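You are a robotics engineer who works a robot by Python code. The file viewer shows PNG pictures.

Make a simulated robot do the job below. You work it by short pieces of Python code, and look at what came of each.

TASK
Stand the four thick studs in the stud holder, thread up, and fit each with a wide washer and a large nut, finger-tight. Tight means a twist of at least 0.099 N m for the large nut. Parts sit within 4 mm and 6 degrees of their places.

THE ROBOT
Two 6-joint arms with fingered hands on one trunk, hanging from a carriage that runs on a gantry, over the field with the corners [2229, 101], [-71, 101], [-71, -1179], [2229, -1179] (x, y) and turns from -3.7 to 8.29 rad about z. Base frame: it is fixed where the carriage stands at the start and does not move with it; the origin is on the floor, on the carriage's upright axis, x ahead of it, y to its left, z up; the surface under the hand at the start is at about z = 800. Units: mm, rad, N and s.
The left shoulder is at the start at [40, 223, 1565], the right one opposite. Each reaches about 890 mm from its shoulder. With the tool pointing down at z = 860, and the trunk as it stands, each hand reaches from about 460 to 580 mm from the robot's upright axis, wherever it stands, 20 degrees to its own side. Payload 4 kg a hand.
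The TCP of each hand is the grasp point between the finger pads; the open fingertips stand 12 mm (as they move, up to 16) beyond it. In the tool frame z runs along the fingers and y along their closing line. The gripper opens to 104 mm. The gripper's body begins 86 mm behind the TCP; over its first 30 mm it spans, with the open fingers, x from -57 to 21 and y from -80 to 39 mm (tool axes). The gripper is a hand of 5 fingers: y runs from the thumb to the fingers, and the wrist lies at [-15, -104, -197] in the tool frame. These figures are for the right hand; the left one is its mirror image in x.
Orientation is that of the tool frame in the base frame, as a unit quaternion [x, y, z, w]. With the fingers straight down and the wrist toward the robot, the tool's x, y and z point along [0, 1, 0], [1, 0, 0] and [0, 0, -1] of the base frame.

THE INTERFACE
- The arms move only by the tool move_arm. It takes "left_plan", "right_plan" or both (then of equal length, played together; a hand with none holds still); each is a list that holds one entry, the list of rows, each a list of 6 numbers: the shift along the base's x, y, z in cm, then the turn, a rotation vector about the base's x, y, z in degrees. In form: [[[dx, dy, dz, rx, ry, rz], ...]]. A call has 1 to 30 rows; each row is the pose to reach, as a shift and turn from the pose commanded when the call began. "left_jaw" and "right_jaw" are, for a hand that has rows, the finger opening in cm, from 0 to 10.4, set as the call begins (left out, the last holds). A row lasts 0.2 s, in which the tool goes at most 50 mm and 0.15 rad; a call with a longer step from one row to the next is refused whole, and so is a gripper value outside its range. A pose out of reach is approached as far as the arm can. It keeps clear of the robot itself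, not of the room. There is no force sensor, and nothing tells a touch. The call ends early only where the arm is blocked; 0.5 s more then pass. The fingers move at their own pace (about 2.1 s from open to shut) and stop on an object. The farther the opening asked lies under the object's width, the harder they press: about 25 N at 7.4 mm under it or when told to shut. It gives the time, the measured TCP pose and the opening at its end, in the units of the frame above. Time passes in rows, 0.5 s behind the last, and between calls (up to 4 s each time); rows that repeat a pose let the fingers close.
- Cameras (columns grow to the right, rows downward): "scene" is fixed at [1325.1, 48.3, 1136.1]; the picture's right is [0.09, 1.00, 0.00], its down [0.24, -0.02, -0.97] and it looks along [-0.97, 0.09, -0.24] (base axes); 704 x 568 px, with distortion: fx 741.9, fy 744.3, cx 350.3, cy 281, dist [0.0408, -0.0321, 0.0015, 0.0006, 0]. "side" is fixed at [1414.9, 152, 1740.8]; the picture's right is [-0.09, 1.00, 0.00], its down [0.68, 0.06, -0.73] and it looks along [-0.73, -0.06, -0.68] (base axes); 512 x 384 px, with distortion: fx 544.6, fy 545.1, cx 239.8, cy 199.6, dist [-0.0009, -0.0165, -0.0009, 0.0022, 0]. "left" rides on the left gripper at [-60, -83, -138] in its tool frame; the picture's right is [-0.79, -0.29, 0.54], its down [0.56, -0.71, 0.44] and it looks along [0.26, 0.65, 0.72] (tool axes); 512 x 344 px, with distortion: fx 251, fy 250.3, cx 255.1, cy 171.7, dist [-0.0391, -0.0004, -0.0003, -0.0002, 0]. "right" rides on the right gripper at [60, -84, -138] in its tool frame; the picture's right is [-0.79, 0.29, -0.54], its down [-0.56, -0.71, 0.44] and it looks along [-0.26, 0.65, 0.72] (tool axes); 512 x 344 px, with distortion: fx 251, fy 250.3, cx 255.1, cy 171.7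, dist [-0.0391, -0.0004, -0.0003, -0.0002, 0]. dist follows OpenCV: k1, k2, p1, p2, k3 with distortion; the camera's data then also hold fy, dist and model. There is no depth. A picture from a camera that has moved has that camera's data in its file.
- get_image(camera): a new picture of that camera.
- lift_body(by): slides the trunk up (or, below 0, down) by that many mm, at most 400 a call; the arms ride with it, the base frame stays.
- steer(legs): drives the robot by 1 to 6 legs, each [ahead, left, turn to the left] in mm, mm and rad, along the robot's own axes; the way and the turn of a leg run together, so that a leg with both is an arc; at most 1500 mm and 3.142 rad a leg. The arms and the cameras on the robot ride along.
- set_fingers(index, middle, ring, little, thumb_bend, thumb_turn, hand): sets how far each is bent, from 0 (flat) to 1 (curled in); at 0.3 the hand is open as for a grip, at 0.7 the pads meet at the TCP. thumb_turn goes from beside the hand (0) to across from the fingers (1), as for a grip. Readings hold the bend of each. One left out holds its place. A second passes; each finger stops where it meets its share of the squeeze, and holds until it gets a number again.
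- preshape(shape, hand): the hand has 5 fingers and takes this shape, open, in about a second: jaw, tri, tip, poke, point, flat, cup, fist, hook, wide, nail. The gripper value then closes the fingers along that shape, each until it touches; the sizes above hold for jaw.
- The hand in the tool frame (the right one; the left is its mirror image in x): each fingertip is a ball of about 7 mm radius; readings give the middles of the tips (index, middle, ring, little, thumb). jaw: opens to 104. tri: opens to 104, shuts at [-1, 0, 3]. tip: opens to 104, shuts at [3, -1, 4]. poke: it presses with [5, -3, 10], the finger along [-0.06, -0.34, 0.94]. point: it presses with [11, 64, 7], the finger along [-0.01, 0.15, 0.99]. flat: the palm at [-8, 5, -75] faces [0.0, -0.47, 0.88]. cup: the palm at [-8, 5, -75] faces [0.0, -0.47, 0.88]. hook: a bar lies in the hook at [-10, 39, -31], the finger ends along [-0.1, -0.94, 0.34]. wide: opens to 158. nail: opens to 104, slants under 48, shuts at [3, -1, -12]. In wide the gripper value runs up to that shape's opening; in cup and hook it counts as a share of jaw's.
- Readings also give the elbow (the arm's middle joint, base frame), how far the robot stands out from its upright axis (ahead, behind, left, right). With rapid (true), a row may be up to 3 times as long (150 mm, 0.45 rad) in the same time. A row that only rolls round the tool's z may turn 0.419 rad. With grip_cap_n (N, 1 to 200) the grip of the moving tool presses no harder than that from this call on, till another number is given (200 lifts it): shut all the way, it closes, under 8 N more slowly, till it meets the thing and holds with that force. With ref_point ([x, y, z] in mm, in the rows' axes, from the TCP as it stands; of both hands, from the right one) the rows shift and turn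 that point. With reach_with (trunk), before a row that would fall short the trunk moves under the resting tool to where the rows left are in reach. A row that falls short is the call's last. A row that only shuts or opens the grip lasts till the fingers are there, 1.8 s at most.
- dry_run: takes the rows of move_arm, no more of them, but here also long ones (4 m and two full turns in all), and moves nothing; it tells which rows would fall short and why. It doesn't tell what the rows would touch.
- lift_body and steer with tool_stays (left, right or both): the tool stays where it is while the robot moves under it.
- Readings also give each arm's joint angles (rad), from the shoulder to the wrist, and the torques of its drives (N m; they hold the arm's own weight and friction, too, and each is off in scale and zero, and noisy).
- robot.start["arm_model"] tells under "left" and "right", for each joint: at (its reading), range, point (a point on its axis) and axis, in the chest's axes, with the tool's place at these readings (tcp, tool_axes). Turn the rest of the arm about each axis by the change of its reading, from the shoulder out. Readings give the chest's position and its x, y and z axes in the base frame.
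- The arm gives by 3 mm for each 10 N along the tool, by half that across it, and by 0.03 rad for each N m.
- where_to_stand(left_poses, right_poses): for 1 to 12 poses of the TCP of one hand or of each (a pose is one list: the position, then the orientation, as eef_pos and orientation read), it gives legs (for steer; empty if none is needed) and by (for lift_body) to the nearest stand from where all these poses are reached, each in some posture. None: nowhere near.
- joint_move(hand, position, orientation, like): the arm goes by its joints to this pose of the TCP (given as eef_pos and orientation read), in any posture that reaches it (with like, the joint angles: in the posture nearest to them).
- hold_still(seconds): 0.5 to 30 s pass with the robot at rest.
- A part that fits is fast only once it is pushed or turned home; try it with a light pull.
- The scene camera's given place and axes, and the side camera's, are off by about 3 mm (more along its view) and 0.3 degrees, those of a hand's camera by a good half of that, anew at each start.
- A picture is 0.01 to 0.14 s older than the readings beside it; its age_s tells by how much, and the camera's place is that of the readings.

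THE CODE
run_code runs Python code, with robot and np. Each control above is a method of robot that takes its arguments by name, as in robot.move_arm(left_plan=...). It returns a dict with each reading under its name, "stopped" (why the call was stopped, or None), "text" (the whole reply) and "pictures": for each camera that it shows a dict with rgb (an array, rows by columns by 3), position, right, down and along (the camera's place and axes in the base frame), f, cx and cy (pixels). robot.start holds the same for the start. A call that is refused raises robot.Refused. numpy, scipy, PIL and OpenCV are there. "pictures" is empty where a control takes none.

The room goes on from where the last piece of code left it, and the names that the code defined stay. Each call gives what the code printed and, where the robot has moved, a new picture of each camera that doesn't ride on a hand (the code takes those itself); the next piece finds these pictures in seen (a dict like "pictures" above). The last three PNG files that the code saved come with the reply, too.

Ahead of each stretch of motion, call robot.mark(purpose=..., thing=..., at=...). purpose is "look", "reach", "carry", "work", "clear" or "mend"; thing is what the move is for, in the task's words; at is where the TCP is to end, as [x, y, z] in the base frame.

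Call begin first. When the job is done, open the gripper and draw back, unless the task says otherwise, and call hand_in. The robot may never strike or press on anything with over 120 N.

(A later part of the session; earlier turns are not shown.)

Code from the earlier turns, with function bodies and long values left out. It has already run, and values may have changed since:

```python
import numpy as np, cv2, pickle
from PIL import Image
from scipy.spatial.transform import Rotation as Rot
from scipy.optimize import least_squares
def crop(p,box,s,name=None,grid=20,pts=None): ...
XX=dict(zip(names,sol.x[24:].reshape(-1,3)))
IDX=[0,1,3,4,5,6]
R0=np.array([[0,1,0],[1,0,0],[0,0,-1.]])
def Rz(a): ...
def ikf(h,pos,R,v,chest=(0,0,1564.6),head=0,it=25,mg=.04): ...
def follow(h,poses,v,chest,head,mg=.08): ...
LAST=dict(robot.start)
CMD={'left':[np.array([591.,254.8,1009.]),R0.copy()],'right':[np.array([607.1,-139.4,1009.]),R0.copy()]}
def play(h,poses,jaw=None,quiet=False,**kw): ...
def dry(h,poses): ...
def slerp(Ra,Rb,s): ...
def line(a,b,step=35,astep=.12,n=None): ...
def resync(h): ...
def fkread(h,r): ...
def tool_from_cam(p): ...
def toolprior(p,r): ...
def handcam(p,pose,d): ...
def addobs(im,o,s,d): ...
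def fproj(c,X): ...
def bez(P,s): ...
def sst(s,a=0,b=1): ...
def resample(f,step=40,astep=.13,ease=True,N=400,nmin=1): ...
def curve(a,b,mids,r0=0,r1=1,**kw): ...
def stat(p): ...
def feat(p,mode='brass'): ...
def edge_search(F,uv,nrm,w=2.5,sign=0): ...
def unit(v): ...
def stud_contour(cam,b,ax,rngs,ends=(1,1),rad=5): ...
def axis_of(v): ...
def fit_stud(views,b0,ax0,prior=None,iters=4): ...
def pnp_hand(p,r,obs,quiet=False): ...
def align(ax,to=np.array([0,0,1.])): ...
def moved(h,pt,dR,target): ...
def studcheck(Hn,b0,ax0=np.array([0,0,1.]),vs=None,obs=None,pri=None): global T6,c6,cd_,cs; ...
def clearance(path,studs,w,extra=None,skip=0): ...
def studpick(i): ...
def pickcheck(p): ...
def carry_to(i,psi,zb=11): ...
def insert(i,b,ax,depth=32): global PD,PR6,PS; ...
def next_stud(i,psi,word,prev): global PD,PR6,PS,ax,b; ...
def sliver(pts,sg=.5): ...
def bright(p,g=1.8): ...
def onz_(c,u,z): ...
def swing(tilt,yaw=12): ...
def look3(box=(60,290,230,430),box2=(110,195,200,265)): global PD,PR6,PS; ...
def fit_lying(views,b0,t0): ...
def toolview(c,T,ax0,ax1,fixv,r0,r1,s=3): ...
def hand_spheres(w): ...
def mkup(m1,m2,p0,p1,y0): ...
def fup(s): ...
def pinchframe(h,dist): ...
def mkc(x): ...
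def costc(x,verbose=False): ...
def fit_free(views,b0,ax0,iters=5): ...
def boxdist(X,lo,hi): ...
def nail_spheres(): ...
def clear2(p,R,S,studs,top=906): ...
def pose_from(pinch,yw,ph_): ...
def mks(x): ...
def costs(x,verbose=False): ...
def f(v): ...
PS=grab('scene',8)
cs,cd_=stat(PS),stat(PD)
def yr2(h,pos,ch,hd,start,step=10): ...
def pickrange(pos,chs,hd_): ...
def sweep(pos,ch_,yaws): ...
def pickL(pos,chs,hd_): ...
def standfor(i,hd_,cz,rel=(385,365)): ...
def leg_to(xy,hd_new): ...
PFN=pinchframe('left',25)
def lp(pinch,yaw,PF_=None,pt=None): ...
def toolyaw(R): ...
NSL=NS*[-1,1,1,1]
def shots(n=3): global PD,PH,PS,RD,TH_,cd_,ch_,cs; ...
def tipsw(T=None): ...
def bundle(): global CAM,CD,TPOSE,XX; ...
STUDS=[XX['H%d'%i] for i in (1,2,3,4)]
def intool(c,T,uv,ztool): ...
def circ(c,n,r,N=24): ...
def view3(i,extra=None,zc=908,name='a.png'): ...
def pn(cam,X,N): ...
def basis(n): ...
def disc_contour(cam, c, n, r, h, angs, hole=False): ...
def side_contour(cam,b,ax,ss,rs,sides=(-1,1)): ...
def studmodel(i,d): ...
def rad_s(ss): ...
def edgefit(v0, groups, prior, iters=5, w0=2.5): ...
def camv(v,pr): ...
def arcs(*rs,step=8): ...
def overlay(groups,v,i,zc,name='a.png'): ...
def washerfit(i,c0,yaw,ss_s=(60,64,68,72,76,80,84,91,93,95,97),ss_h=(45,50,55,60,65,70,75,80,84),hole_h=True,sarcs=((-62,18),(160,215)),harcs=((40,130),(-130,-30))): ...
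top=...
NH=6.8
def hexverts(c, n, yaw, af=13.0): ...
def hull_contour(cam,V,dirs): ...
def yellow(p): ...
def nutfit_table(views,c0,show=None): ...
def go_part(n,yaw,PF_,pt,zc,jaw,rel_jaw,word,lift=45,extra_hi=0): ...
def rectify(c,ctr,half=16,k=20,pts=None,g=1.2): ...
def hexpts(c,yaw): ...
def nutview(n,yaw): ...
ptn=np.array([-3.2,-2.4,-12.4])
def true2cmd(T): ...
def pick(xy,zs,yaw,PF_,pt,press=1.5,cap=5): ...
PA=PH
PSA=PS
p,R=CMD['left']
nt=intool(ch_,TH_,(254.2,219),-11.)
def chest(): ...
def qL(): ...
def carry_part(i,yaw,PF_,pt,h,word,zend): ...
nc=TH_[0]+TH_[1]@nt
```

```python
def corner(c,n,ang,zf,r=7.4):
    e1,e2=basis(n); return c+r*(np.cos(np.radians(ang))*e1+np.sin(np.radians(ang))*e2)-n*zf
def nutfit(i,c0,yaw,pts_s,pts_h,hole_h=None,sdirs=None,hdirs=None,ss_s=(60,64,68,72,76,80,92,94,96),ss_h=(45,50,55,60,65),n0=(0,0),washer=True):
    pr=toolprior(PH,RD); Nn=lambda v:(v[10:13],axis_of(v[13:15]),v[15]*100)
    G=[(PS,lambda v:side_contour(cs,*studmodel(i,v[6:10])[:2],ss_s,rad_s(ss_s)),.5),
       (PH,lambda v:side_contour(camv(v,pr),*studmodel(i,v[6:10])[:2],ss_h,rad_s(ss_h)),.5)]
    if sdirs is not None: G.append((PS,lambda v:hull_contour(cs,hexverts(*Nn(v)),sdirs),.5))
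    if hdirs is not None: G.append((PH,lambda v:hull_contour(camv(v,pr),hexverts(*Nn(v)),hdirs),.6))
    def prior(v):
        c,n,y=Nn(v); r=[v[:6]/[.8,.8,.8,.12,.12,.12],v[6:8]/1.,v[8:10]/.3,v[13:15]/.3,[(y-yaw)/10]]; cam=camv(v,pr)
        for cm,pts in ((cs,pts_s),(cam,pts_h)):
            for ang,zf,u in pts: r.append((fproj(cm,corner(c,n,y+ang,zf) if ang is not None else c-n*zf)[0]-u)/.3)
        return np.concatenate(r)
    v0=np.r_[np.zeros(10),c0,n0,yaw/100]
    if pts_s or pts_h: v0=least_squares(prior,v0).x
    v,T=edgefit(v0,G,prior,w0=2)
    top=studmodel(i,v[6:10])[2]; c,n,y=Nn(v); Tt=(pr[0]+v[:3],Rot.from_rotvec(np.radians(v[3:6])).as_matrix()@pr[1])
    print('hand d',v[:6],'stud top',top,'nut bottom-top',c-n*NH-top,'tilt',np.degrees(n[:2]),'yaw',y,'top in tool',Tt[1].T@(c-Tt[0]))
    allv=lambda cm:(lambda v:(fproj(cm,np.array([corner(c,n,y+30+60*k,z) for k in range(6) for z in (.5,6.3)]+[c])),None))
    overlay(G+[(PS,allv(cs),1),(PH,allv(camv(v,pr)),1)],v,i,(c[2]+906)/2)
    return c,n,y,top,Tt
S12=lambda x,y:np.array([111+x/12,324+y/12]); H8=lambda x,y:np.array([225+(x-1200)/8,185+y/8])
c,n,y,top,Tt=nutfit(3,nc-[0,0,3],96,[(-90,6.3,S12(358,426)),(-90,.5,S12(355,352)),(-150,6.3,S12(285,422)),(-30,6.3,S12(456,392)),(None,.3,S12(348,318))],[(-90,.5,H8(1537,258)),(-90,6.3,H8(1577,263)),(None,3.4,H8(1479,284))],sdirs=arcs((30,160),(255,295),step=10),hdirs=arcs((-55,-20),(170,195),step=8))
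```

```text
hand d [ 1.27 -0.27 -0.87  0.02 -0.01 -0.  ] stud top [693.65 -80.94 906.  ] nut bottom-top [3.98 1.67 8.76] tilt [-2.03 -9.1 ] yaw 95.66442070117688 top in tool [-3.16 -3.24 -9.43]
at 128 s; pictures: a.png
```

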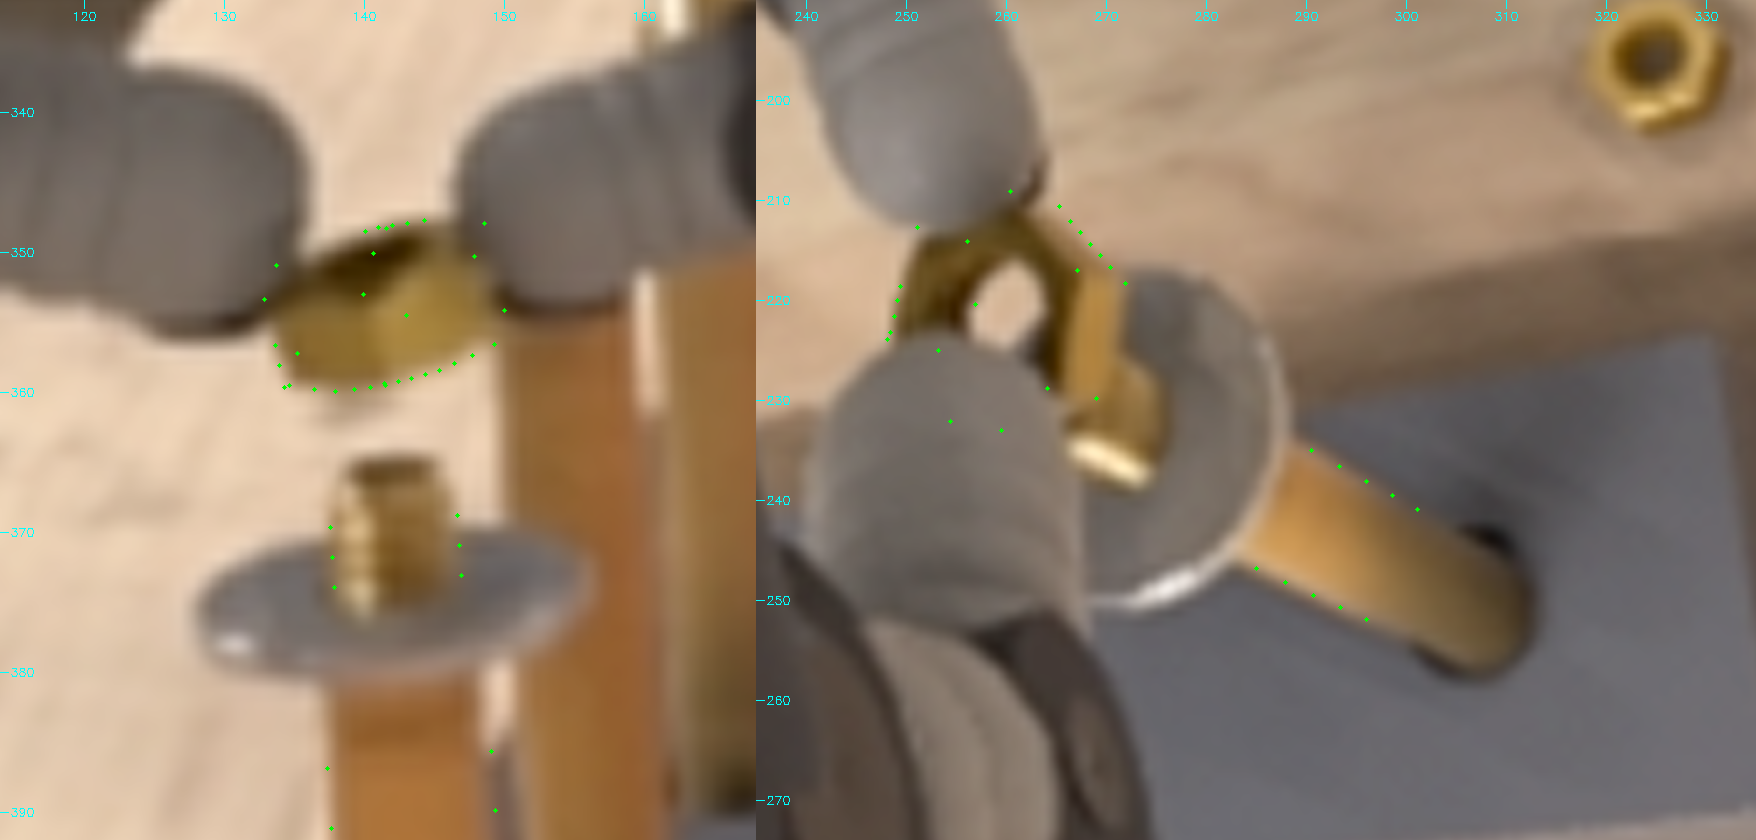

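```python
p,R=CMD['left']; d=np.array([-2.7,-1.8,0])
play('left',[(p+d*k+[0,0,-z],R) for k,z in ((.7,2),(1,4.5),(1,6.5))]); shots(4); print(LAST['left_fingertips'][0],LAST['left_fingertips'][4])
def zoom(i,zc=908,pts=None):
    s=STUDS[i]*[1,1,0]; u=fproj(cs,s+[0,0,zc])[0].astype(int); global Z0; Z0=(u[0]-27,u[1]-25)
    ims=[crop(bright(c,1.25),bx,k,None,10,pts=None if pts is None else fproj(c,pts)) for c,bx,k in ((cs,(u[0]-27,u[1]-25,u[0]+27,u[1]+25),16),(ch_,(235,195,315,275),10))]
    Image.fromarray(np.hstack(ims)).save('a.png')
zoom(3)
```

```text
t 129.2 left pos [689.8 -81.6 905.4] err [ 1.62 -0.59 -0.1 ] roterr [-0.06  0.34 -0.19] w 7.0 q [0.358, 0.033, 0.0, 0.983, -0.234, -1.936, 2.697] chest [158.8, -35.1, 1497.5]
[-6.9, 7.6, -12.4] [0.3, -14.0, -13.0]
at 129 s; pictures: scene, side, a.png
```

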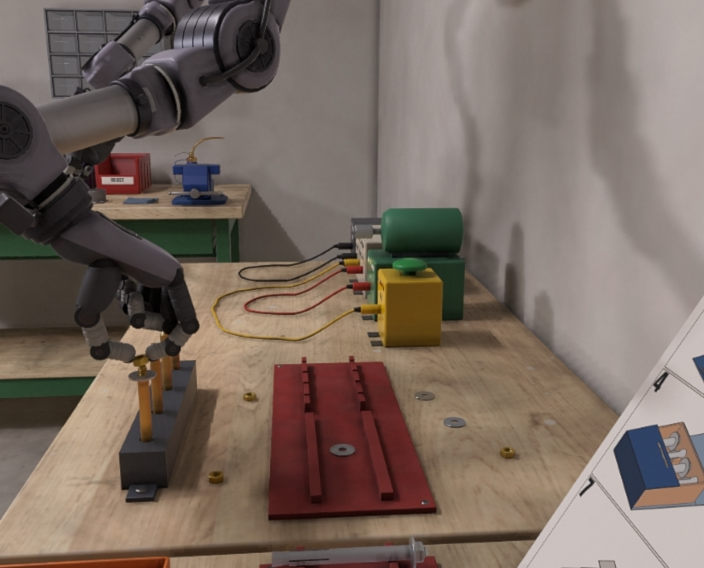

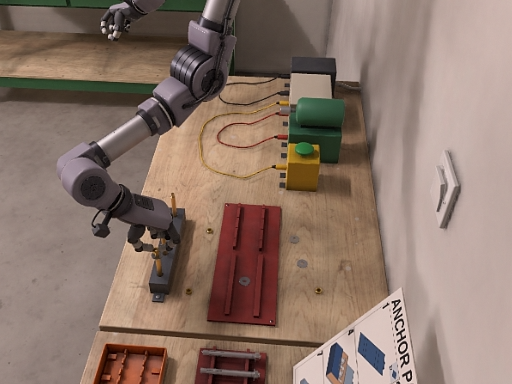

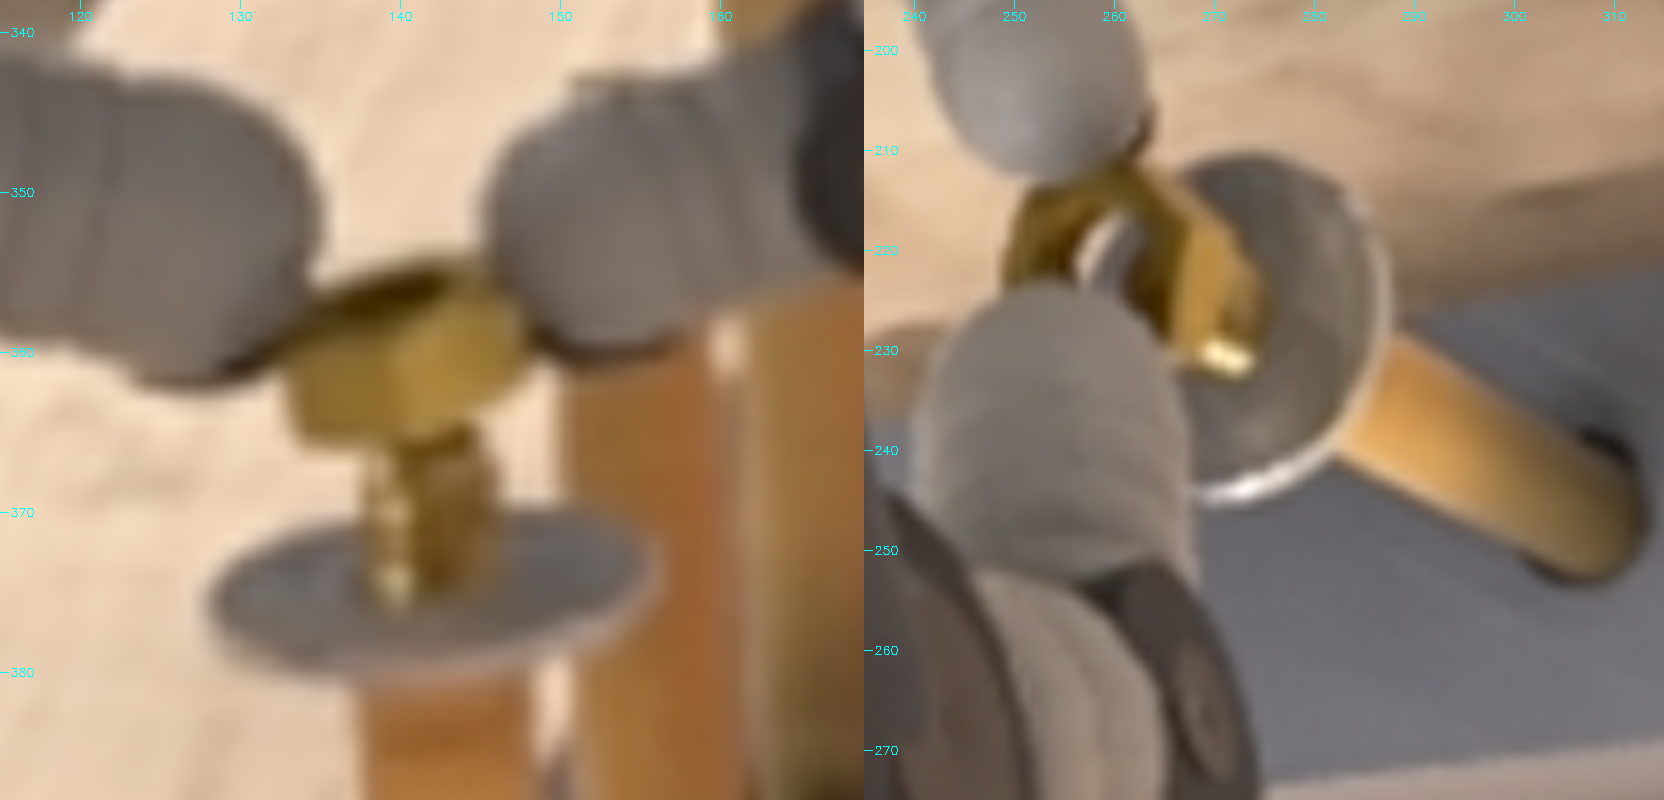

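```python
SZ=lambda x,y:np.array([Z0[0]+x/16,Z0[1]+y/16]); HZ=lambda x,y:np.array([235+(x-864)/10,195+y/10])
c,n,y,top,Tt=nutfit(3,top+[0,0,9],96,[(-90,6.3,SZ(400,448)),(-90,.5,SZ(392,342)),(-150,6.3,SZ(300,442)),(-30,6.3,SZ(530,385)),(None,.3,SZ(385,300))],[(-90,.5,HZ(1185,225)),(-90,6.3,HZ(1235,238)),(None,3.4,HZ(1117,260)),(90,.5,HZ(1006,290))][:3],sdirs=arcs((25,50),(125,160),(255,295),step=10),n0=(0,-.2))
```

```text
hand d [ 0.85  0.59 -0.17  0.03 -0.01  0.  ] stud top [693.6  -81.13 906.  ] nut bottom-top [0.61 0.13 1.98] tilt [ -2.33 -12.18] yaw 94.08395033345356 top in tool [-3.16 -3.47 -9.33]
at 129 s; pictures: a.png
```

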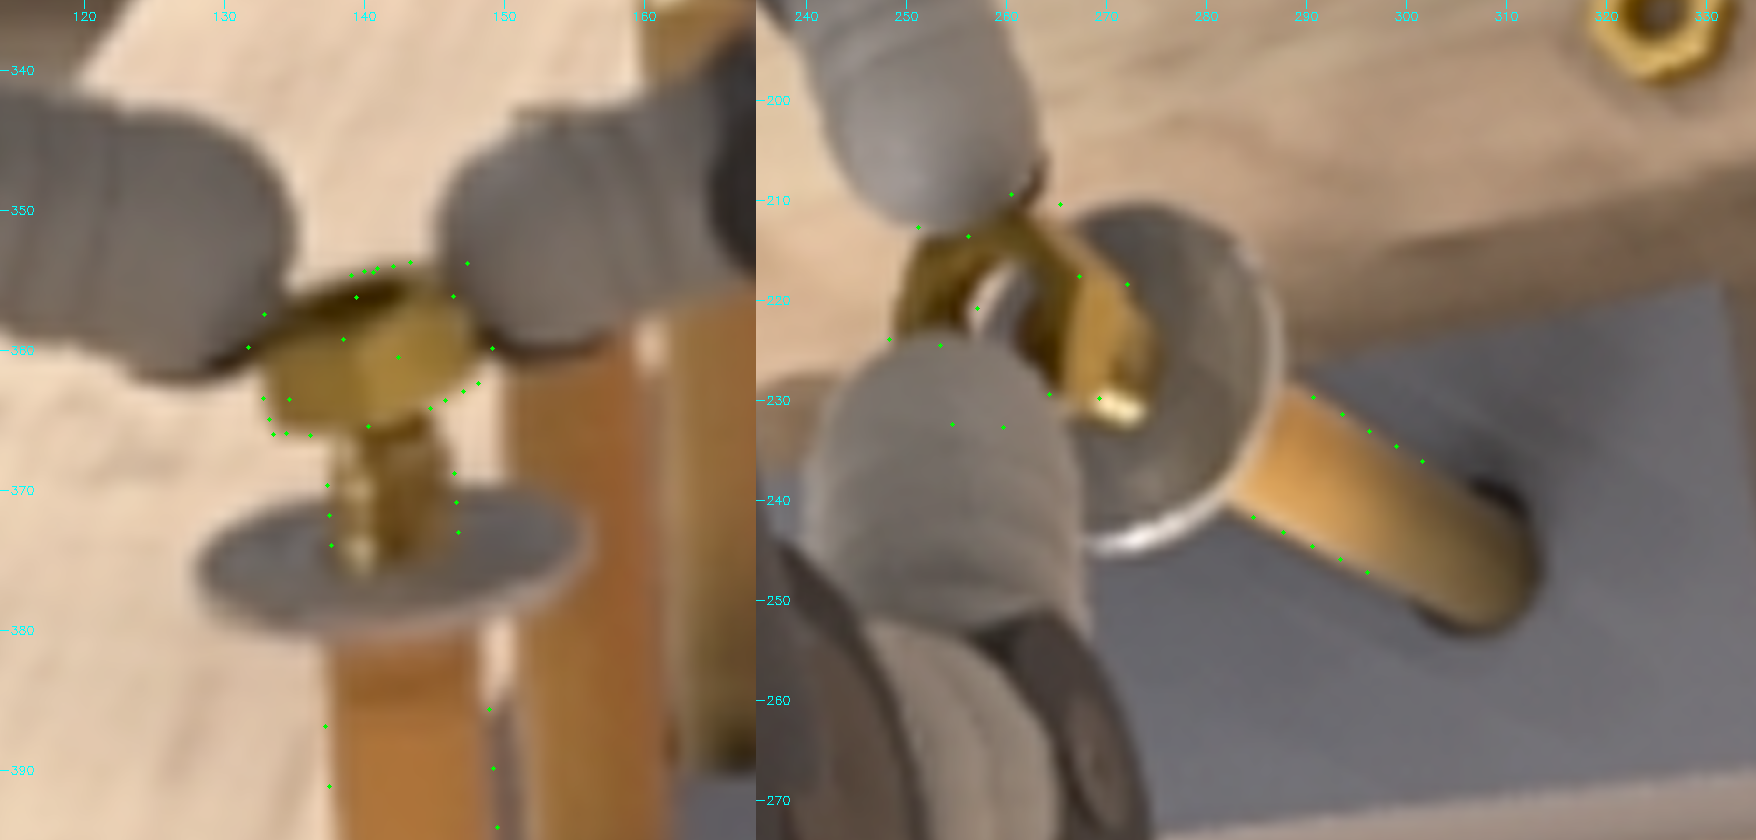

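```python
import inspect
shots(6); zoom(3,908,None)
```

```text
at 129 s; pictures: a.png
```

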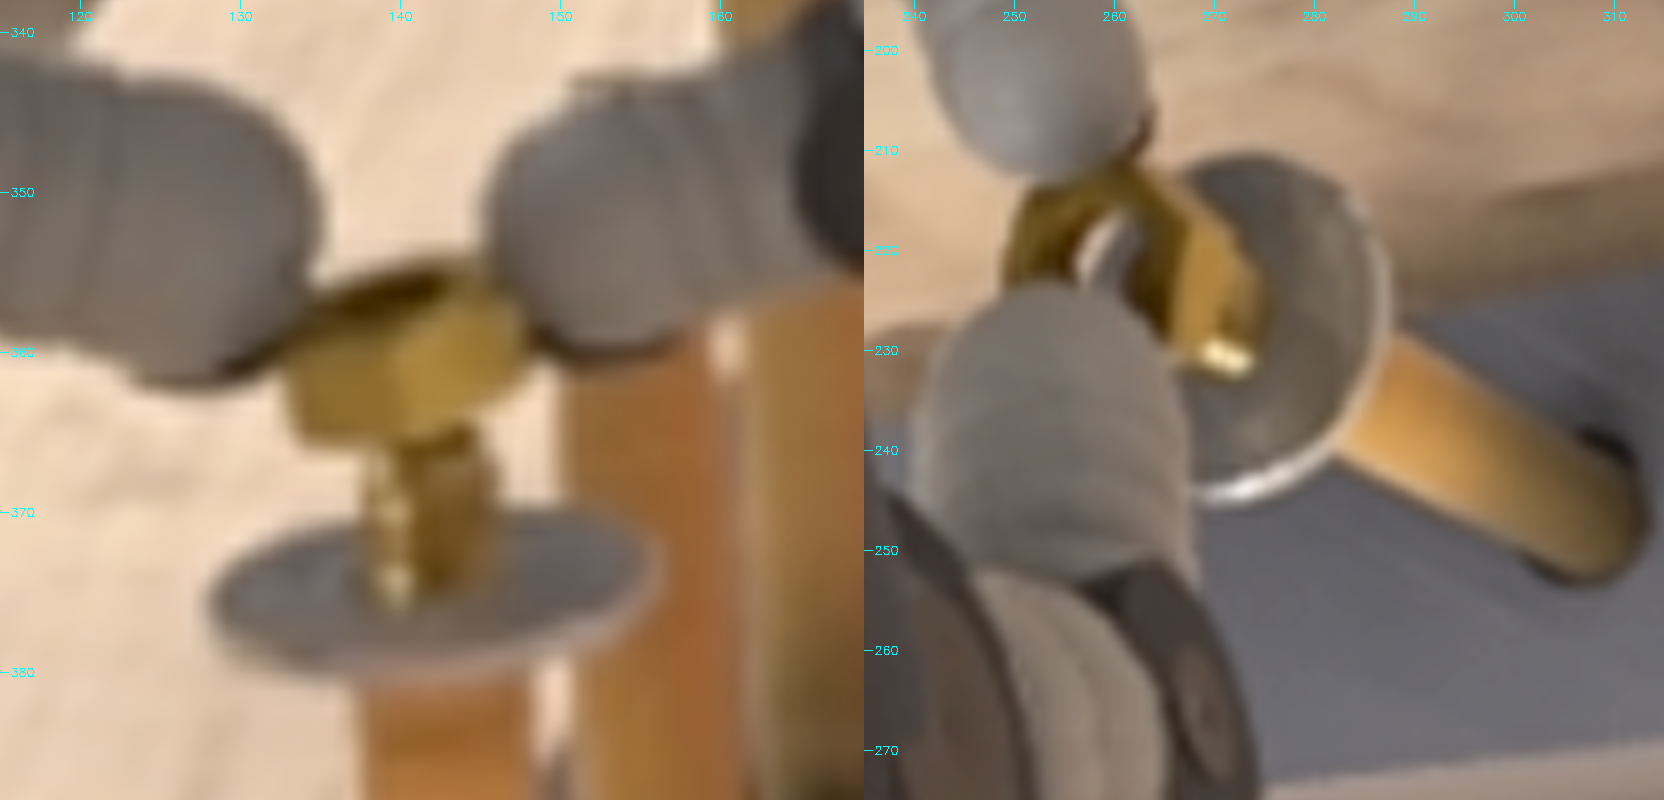

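```python
a=CMD['left']; g=(a[0]+[-1.0,0.2,-4.0],a[1])
play('left',[(a[0]+[-1.0,0.2,-1.0],a[1]),(a[0]+[-1.0,0.2,-2.5],a[1]),g])
shots(5); zoom(3,908,None); print(TH_[0],tipsw())
```

```text
t 130.1 left pos [688.6 -80.7 903.9] err [1.42 0.11 2.4 ] roterr [-0.04  0.23 -0.19] w 7.4 q [0.358, 0.031, 0.0, 0.976, -0.236, -1.927, 2.7] chest [159.1, -35.1, 1497.5]
[688.37 -80.43 904.01] [[692.34 -70.94 916.39]
 [692.87 -93.7  916.99]]
at 130 s; pictures: scene, side, a.png
```

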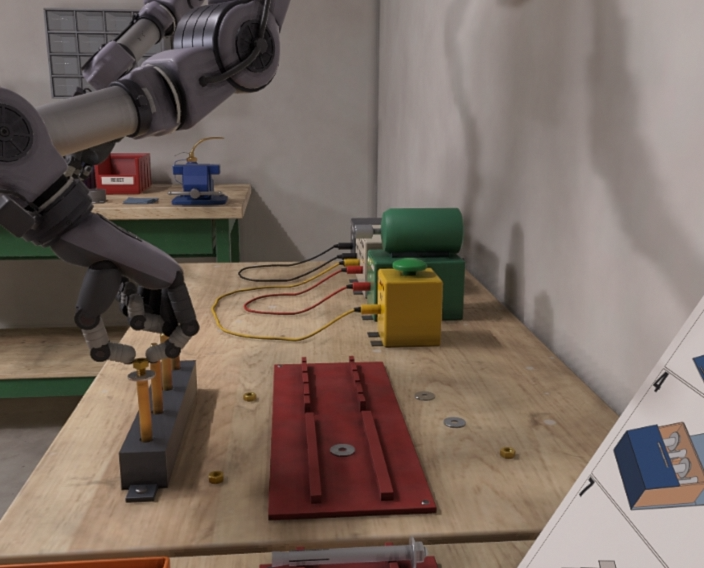

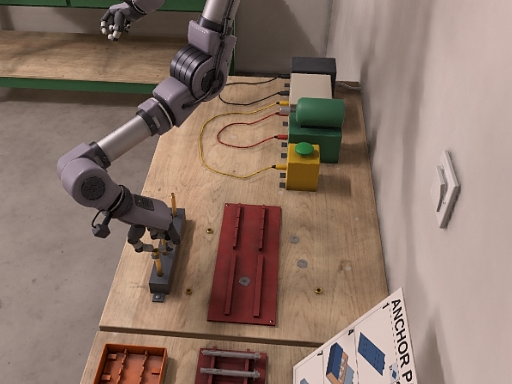

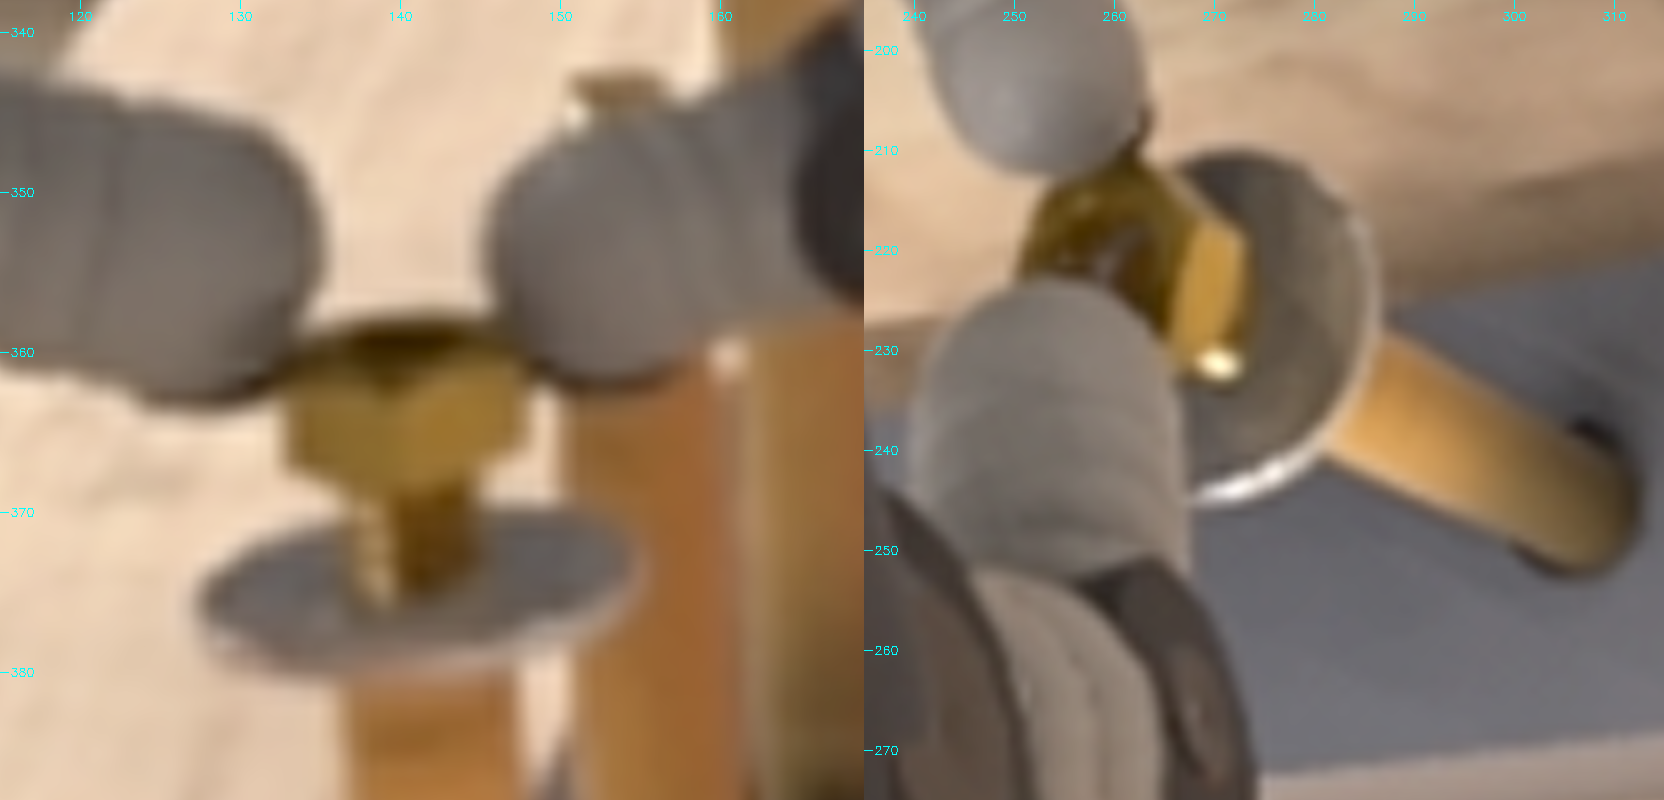

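```python
c,n,y,top,Tt=nutfit(3,[693.5,-82,912.3],94,[],[],sdirs=[0,10,-10,170,180,190,-90,-80,-100] if False else None) if False else (None,)*5
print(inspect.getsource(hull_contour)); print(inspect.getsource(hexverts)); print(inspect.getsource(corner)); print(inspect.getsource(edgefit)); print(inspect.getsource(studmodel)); print(NH)
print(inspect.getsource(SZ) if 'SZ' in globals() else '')
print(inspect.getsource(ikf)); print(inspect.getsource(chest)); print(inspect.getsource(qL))
```

```text
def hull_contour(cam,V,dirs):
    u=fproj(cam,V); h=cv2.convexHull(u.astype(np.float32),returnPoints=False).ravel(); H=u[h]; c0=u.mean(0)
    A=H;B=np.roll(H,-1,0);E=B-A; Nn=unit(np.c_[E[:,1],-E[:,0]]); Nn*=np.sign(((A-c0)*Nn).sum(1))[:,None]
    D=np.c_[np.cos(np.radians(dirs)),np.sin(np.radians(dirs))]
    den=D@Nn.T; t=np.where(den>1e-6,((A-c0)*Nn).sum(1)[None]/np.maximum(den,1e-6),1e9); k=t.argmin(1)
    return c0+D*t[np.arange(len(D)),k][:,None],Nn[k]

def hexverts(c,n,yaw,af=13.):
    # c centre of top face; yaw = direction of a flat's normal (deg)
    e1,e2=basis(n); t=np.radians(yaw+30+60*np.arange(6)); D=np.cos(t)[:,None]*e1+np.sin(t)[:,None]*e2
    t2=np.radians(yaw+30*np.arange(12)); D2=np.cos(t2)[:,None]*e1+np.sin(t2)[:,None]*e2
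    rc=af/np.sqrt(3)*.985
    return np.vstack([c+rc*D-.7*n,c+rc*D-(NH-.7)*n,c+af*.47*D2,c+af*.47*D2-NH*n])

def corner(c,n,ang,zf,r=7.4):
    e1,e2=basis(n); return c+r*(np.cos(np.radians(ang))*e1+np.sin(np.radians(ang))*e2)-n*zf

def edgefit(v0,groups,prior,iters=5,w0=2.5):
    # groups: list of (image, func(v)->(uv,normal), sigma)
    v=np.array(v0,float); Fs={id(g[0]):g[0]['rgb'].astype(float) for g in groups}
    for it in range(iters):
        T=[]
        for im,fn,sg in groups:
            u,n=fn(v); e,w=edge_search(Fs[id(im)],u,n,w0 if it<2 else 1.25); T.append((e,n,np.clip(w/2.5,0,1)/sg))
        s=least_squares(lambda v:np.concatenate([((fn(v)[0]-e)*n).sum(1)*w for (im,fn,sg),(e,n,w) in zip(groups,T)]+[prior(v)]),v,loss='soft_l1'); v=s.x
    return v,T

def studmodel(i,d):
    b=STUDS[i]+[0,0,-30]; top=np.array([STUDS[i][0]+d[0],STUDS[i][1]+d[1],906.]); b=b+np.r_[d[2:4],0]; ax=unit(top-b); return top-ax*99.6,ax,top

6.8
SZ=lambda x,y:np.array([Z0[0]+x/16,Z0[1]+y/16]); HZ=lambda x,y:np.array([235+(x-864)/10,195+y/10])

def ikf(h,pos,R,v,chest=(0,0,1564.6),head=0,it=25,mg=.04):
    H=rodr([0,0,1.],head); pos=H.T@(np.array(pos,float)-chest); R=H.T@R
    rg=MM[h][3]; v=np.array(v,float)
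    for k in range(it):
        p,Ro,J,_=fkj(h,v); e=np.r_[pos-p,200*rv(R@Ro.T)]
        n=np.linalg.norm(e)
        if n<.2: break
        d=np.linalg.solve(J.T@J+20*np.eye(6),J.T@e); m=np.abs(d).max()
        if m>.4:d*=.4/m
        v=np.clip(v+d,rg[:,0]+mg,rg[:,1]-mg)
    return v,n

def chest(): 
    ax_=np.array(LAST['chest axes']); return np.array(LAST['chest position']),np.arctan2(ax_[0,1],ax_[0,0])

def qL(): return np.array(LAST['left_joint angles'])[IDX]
at 130 s; pictures: none, as the robot has not moved
```

```python
c,n,y,top,Tt=nutfit(3,[693.5,-82,912.3],94,[],[],sdirs=[0,12,-8,168,180,188,-90,-78,-102,45,135],hdirs=[-50,-30,-10,10,25,45,190,200],ss_s=(60,64,68,72,76,80,93,95))
print(c, top, Tt[0])
def stroke(axis_xy,z0,z1,y0,y1,pt,step=11.,ease=True):
    # tool yaw y0->y1 about the vertical through axis_xy; pt = tool point kept on the axis; z = TCP z command
    n=int(np.ceil(abs(y1-y0)/step))+(1 if ease else 0); w=np.ones(n)
    if ease and n>3: w[0]=.5;w[-1]=.5
    S=np.cumsum(w)/w.sum(); out=[]
    for s in S:
        R=Rz(y0+(y1-y0)*s)@R0; p=np.r_[axis_xy,0]-R@np.r_[pt[:2],0]; p[2]=z0+(z1-z0)*s; out.append((p,R))
    return out
print(CMD['left'][0], np.abs(Rz(110)@R0-CMD['left'][1]).max())
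ptc=Tt[1].T@(c-Tt[0]); P=stroke([693.9,-80.5],901.5,900.5,110,-190,ptc,step=12); print(len(P),P[0][0],dry('left',P))
W=follow('left',P,qL(),*chest(),0.0); print(np.round(W[::3],2))
```

```text
hand d [ 0.56  0.37 -0.21  0.01 -0.01 -0.  ] stud top [693.75 -82.03 906.  ] nut bottom-top [-1.15  0.33 -2.16] tilt [2.19 4.12] yaw 84.70551247519775 top in tool [-3.28 -2.4  -6.84]
[692.86 -81.21 910.62] [693.75 -82.03 906.  ] [688.93 -80.06 903.79]
[687.18 -80.81 901.5 ] 0.0018614902768253616
26 [690.13 -78.96 901.48] every row is in reach
left fingertips at the last pose, as now bent (base frame): [[685.0, -75.0, 913.0], [693.0, -93.0, 958.0], [692.0, -110.0, 965.0], [692.0, -126.0, 970.0], [705.0, -85.0, 914.0]]
[[ 0.34  0.02  1.   -0.3  -1.89  2.61]
 [ 0.15 -0.03  1.2  -0.61 -1.65  2.06]
 [-0.04 -0.02  1.41 -0.68 -1.3   1.54]
 [-0.18  0.07  1.57 -0.46 -0.95  0.97]
 [-0.24  0.24  1.66  0.11 -0.79  0.2 ]
 [-0.18  0.42  1.64  0.78 -0.9  -0.62]
 [ 0.01  0.47  1.45  1.1  -1.27 -1.32]
 [ 0.25  0.38  1.18  0.98 -1.68 -1.91]
 [ 0.42  0.25  0.95  0.6  -1.92 -2.51]]
at 130 s; pictures: scene, side, a.png
```

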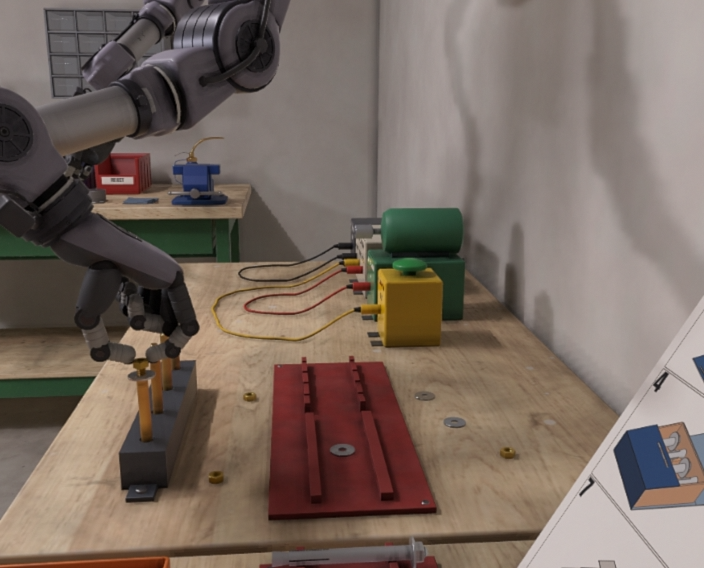

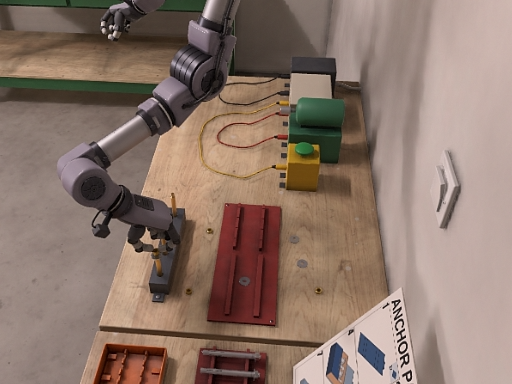

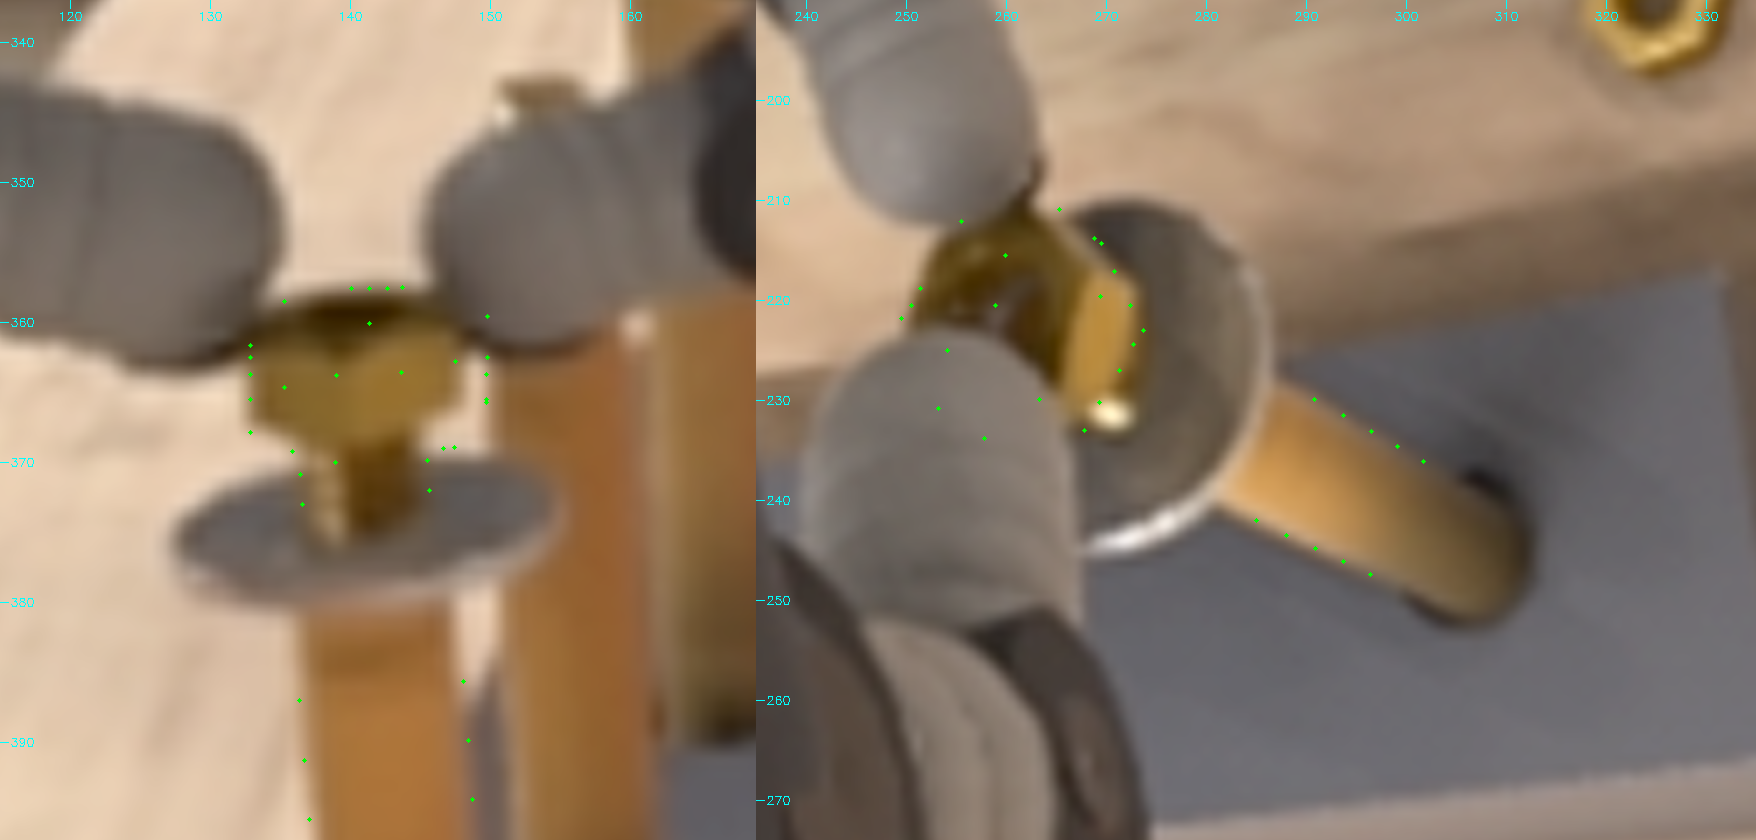

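```python
PT=np.array([-3.3,-1.8,-12.5])
def ax_pose(i,yaw,z,off=(0,0)):
    R=Rz(yaw)@R0; p=np.r_[STUDS[i][:2]+off,0]-R@np.r_[PT[:2],0]; p[2]=z; return (p,R)
robot.mark(purpose='work',thing='large nut',at=ax_pose(3,110,894)[0].tolist())
a=CMD['left']; g=ax_pose(3,110,893.5,(-.3,-.5)); print(a[0],g[0])
play('left',[a,a]+line(a,g,n=3),jaw=23)
shots(4); zoom(3,908,None); print(TH_[0],tipsw())
```

```text
[687.18 -80.81 901.5 ] [689.91 -80.45 893.5 ]
t 132.4 left pos [689.9 -79.6 894.5] err [-0.01  0.85  1.  ] roterr [-0.06  0.34 -0.3 ] w 24.0 q [0.377, 0.035, 0.0, 0.916, -0.23, -1.887, 2.707] chest [158.9, -35.2, 1497.5]
[690.78 -80.47 893.88] [[692.14 -61.29 905.06]
 [697.78 -98.26 906.56]]
at 132 s; pictures: scene, side, a.png
```

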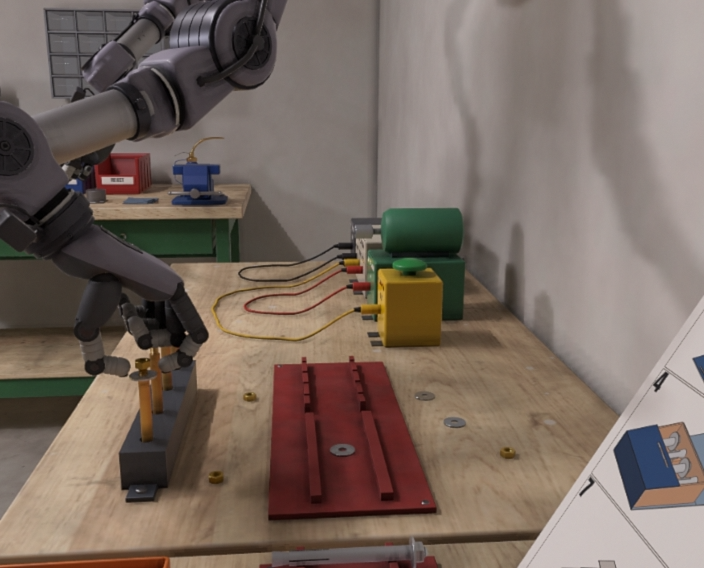

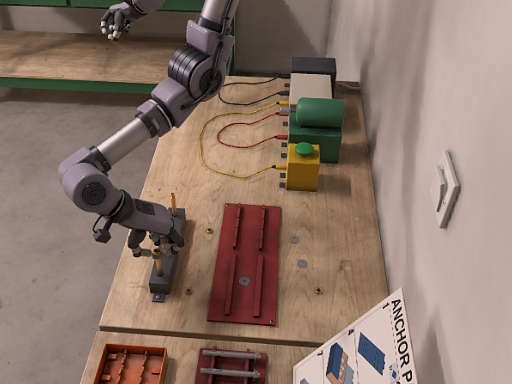

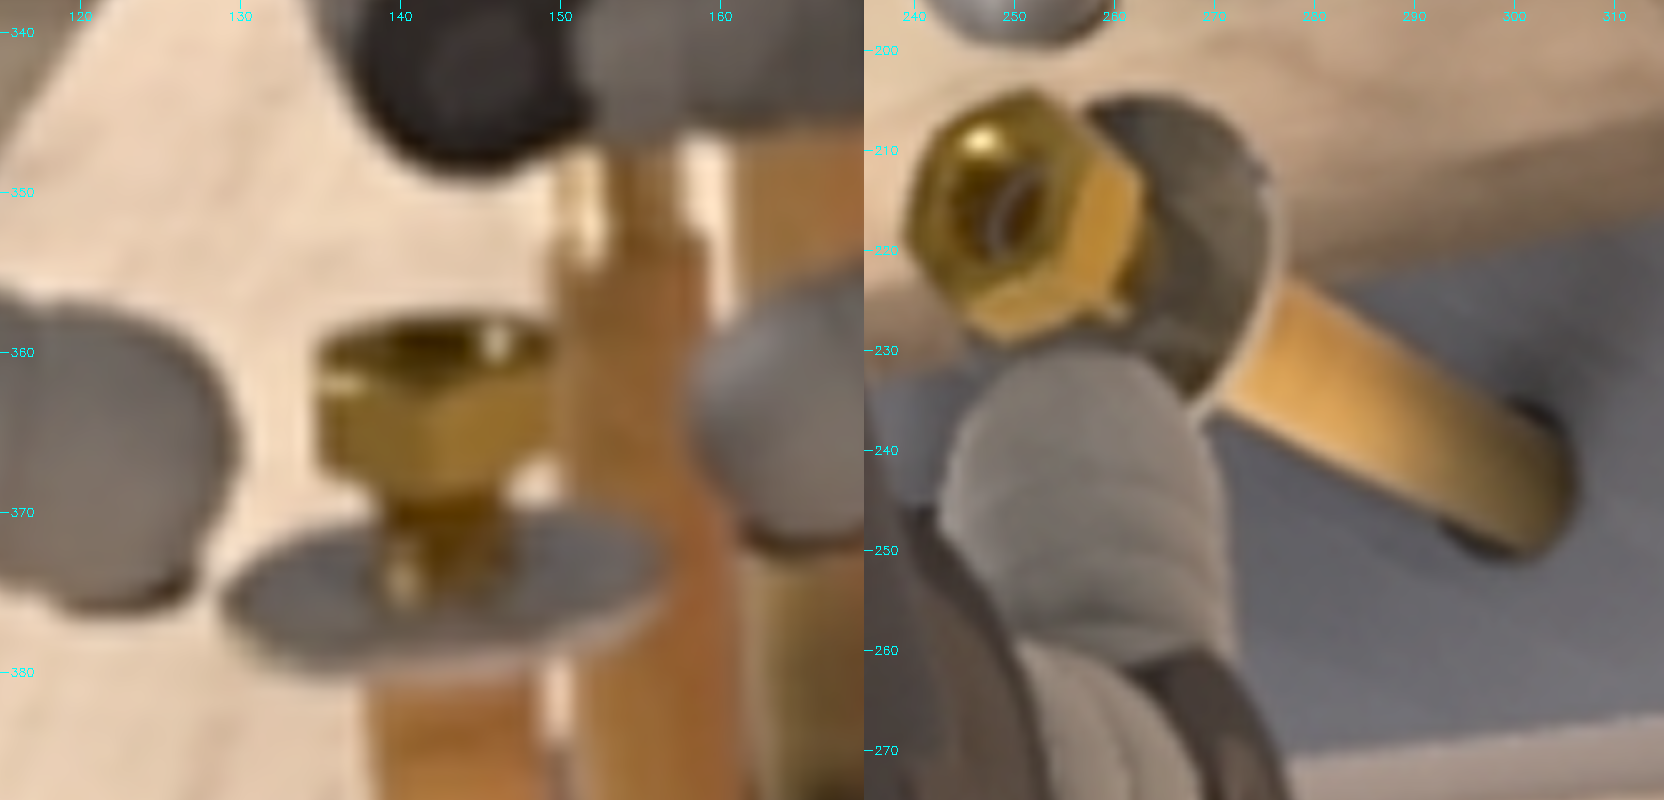

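```python
c,n,y,top,Tt=nutfit(3,[693.5,-80.5,911],94,[],[],sdirs=[168,180,188,-90,-78,-102,-120,45,135],hdirs=[-150,-120,-100,-50,-30,-10,10,25,45,70,120,150,180,200],ss_s=(60,64,68,72,76,80,93,95)); print(c)
NZ=[c[2]]
g=CMD['left']; play('left',[g],jaw=0,grip_cap_n=7); print(LAST['left_fingertips'][0],LAST['left_fingertips'][4])
shots(4); zoom(3,908,None); print(TH_[0],tipsw())
```

```text
hand d [ 0.27  0.72 -0.51  0.   -0.   -0.  ] stud top [693.73 -80.15 906.  ] nut bottom-top [ 0.06 -0.06 -1.61] tilt [0.01 1.13] yaw 96.06951507263769 top in tool [ -2.38  -1.21 -17.84]
[693.79 -80.07 911.19]
t 133.9 left pos [689.6 -79.6 894.2] err [-0.31  0.85  0.7 ] roterr [-0.06  0.34 -0.3 ] w 9.3 q [0.375, 0.033, 0.0, 0.916, -0.23, -1.887, 2.707] chest [158.8, -35.1, 1497.5]
[-6.9, 8.9, -11.6] [0.3, -14.4, -13.9]
[689.93 -80.42 893.35] [[693.49 -69.7  904.92]
 [694.59 -94.07 907.23]]
at 134 s; pictures: scene, side, a.png
```

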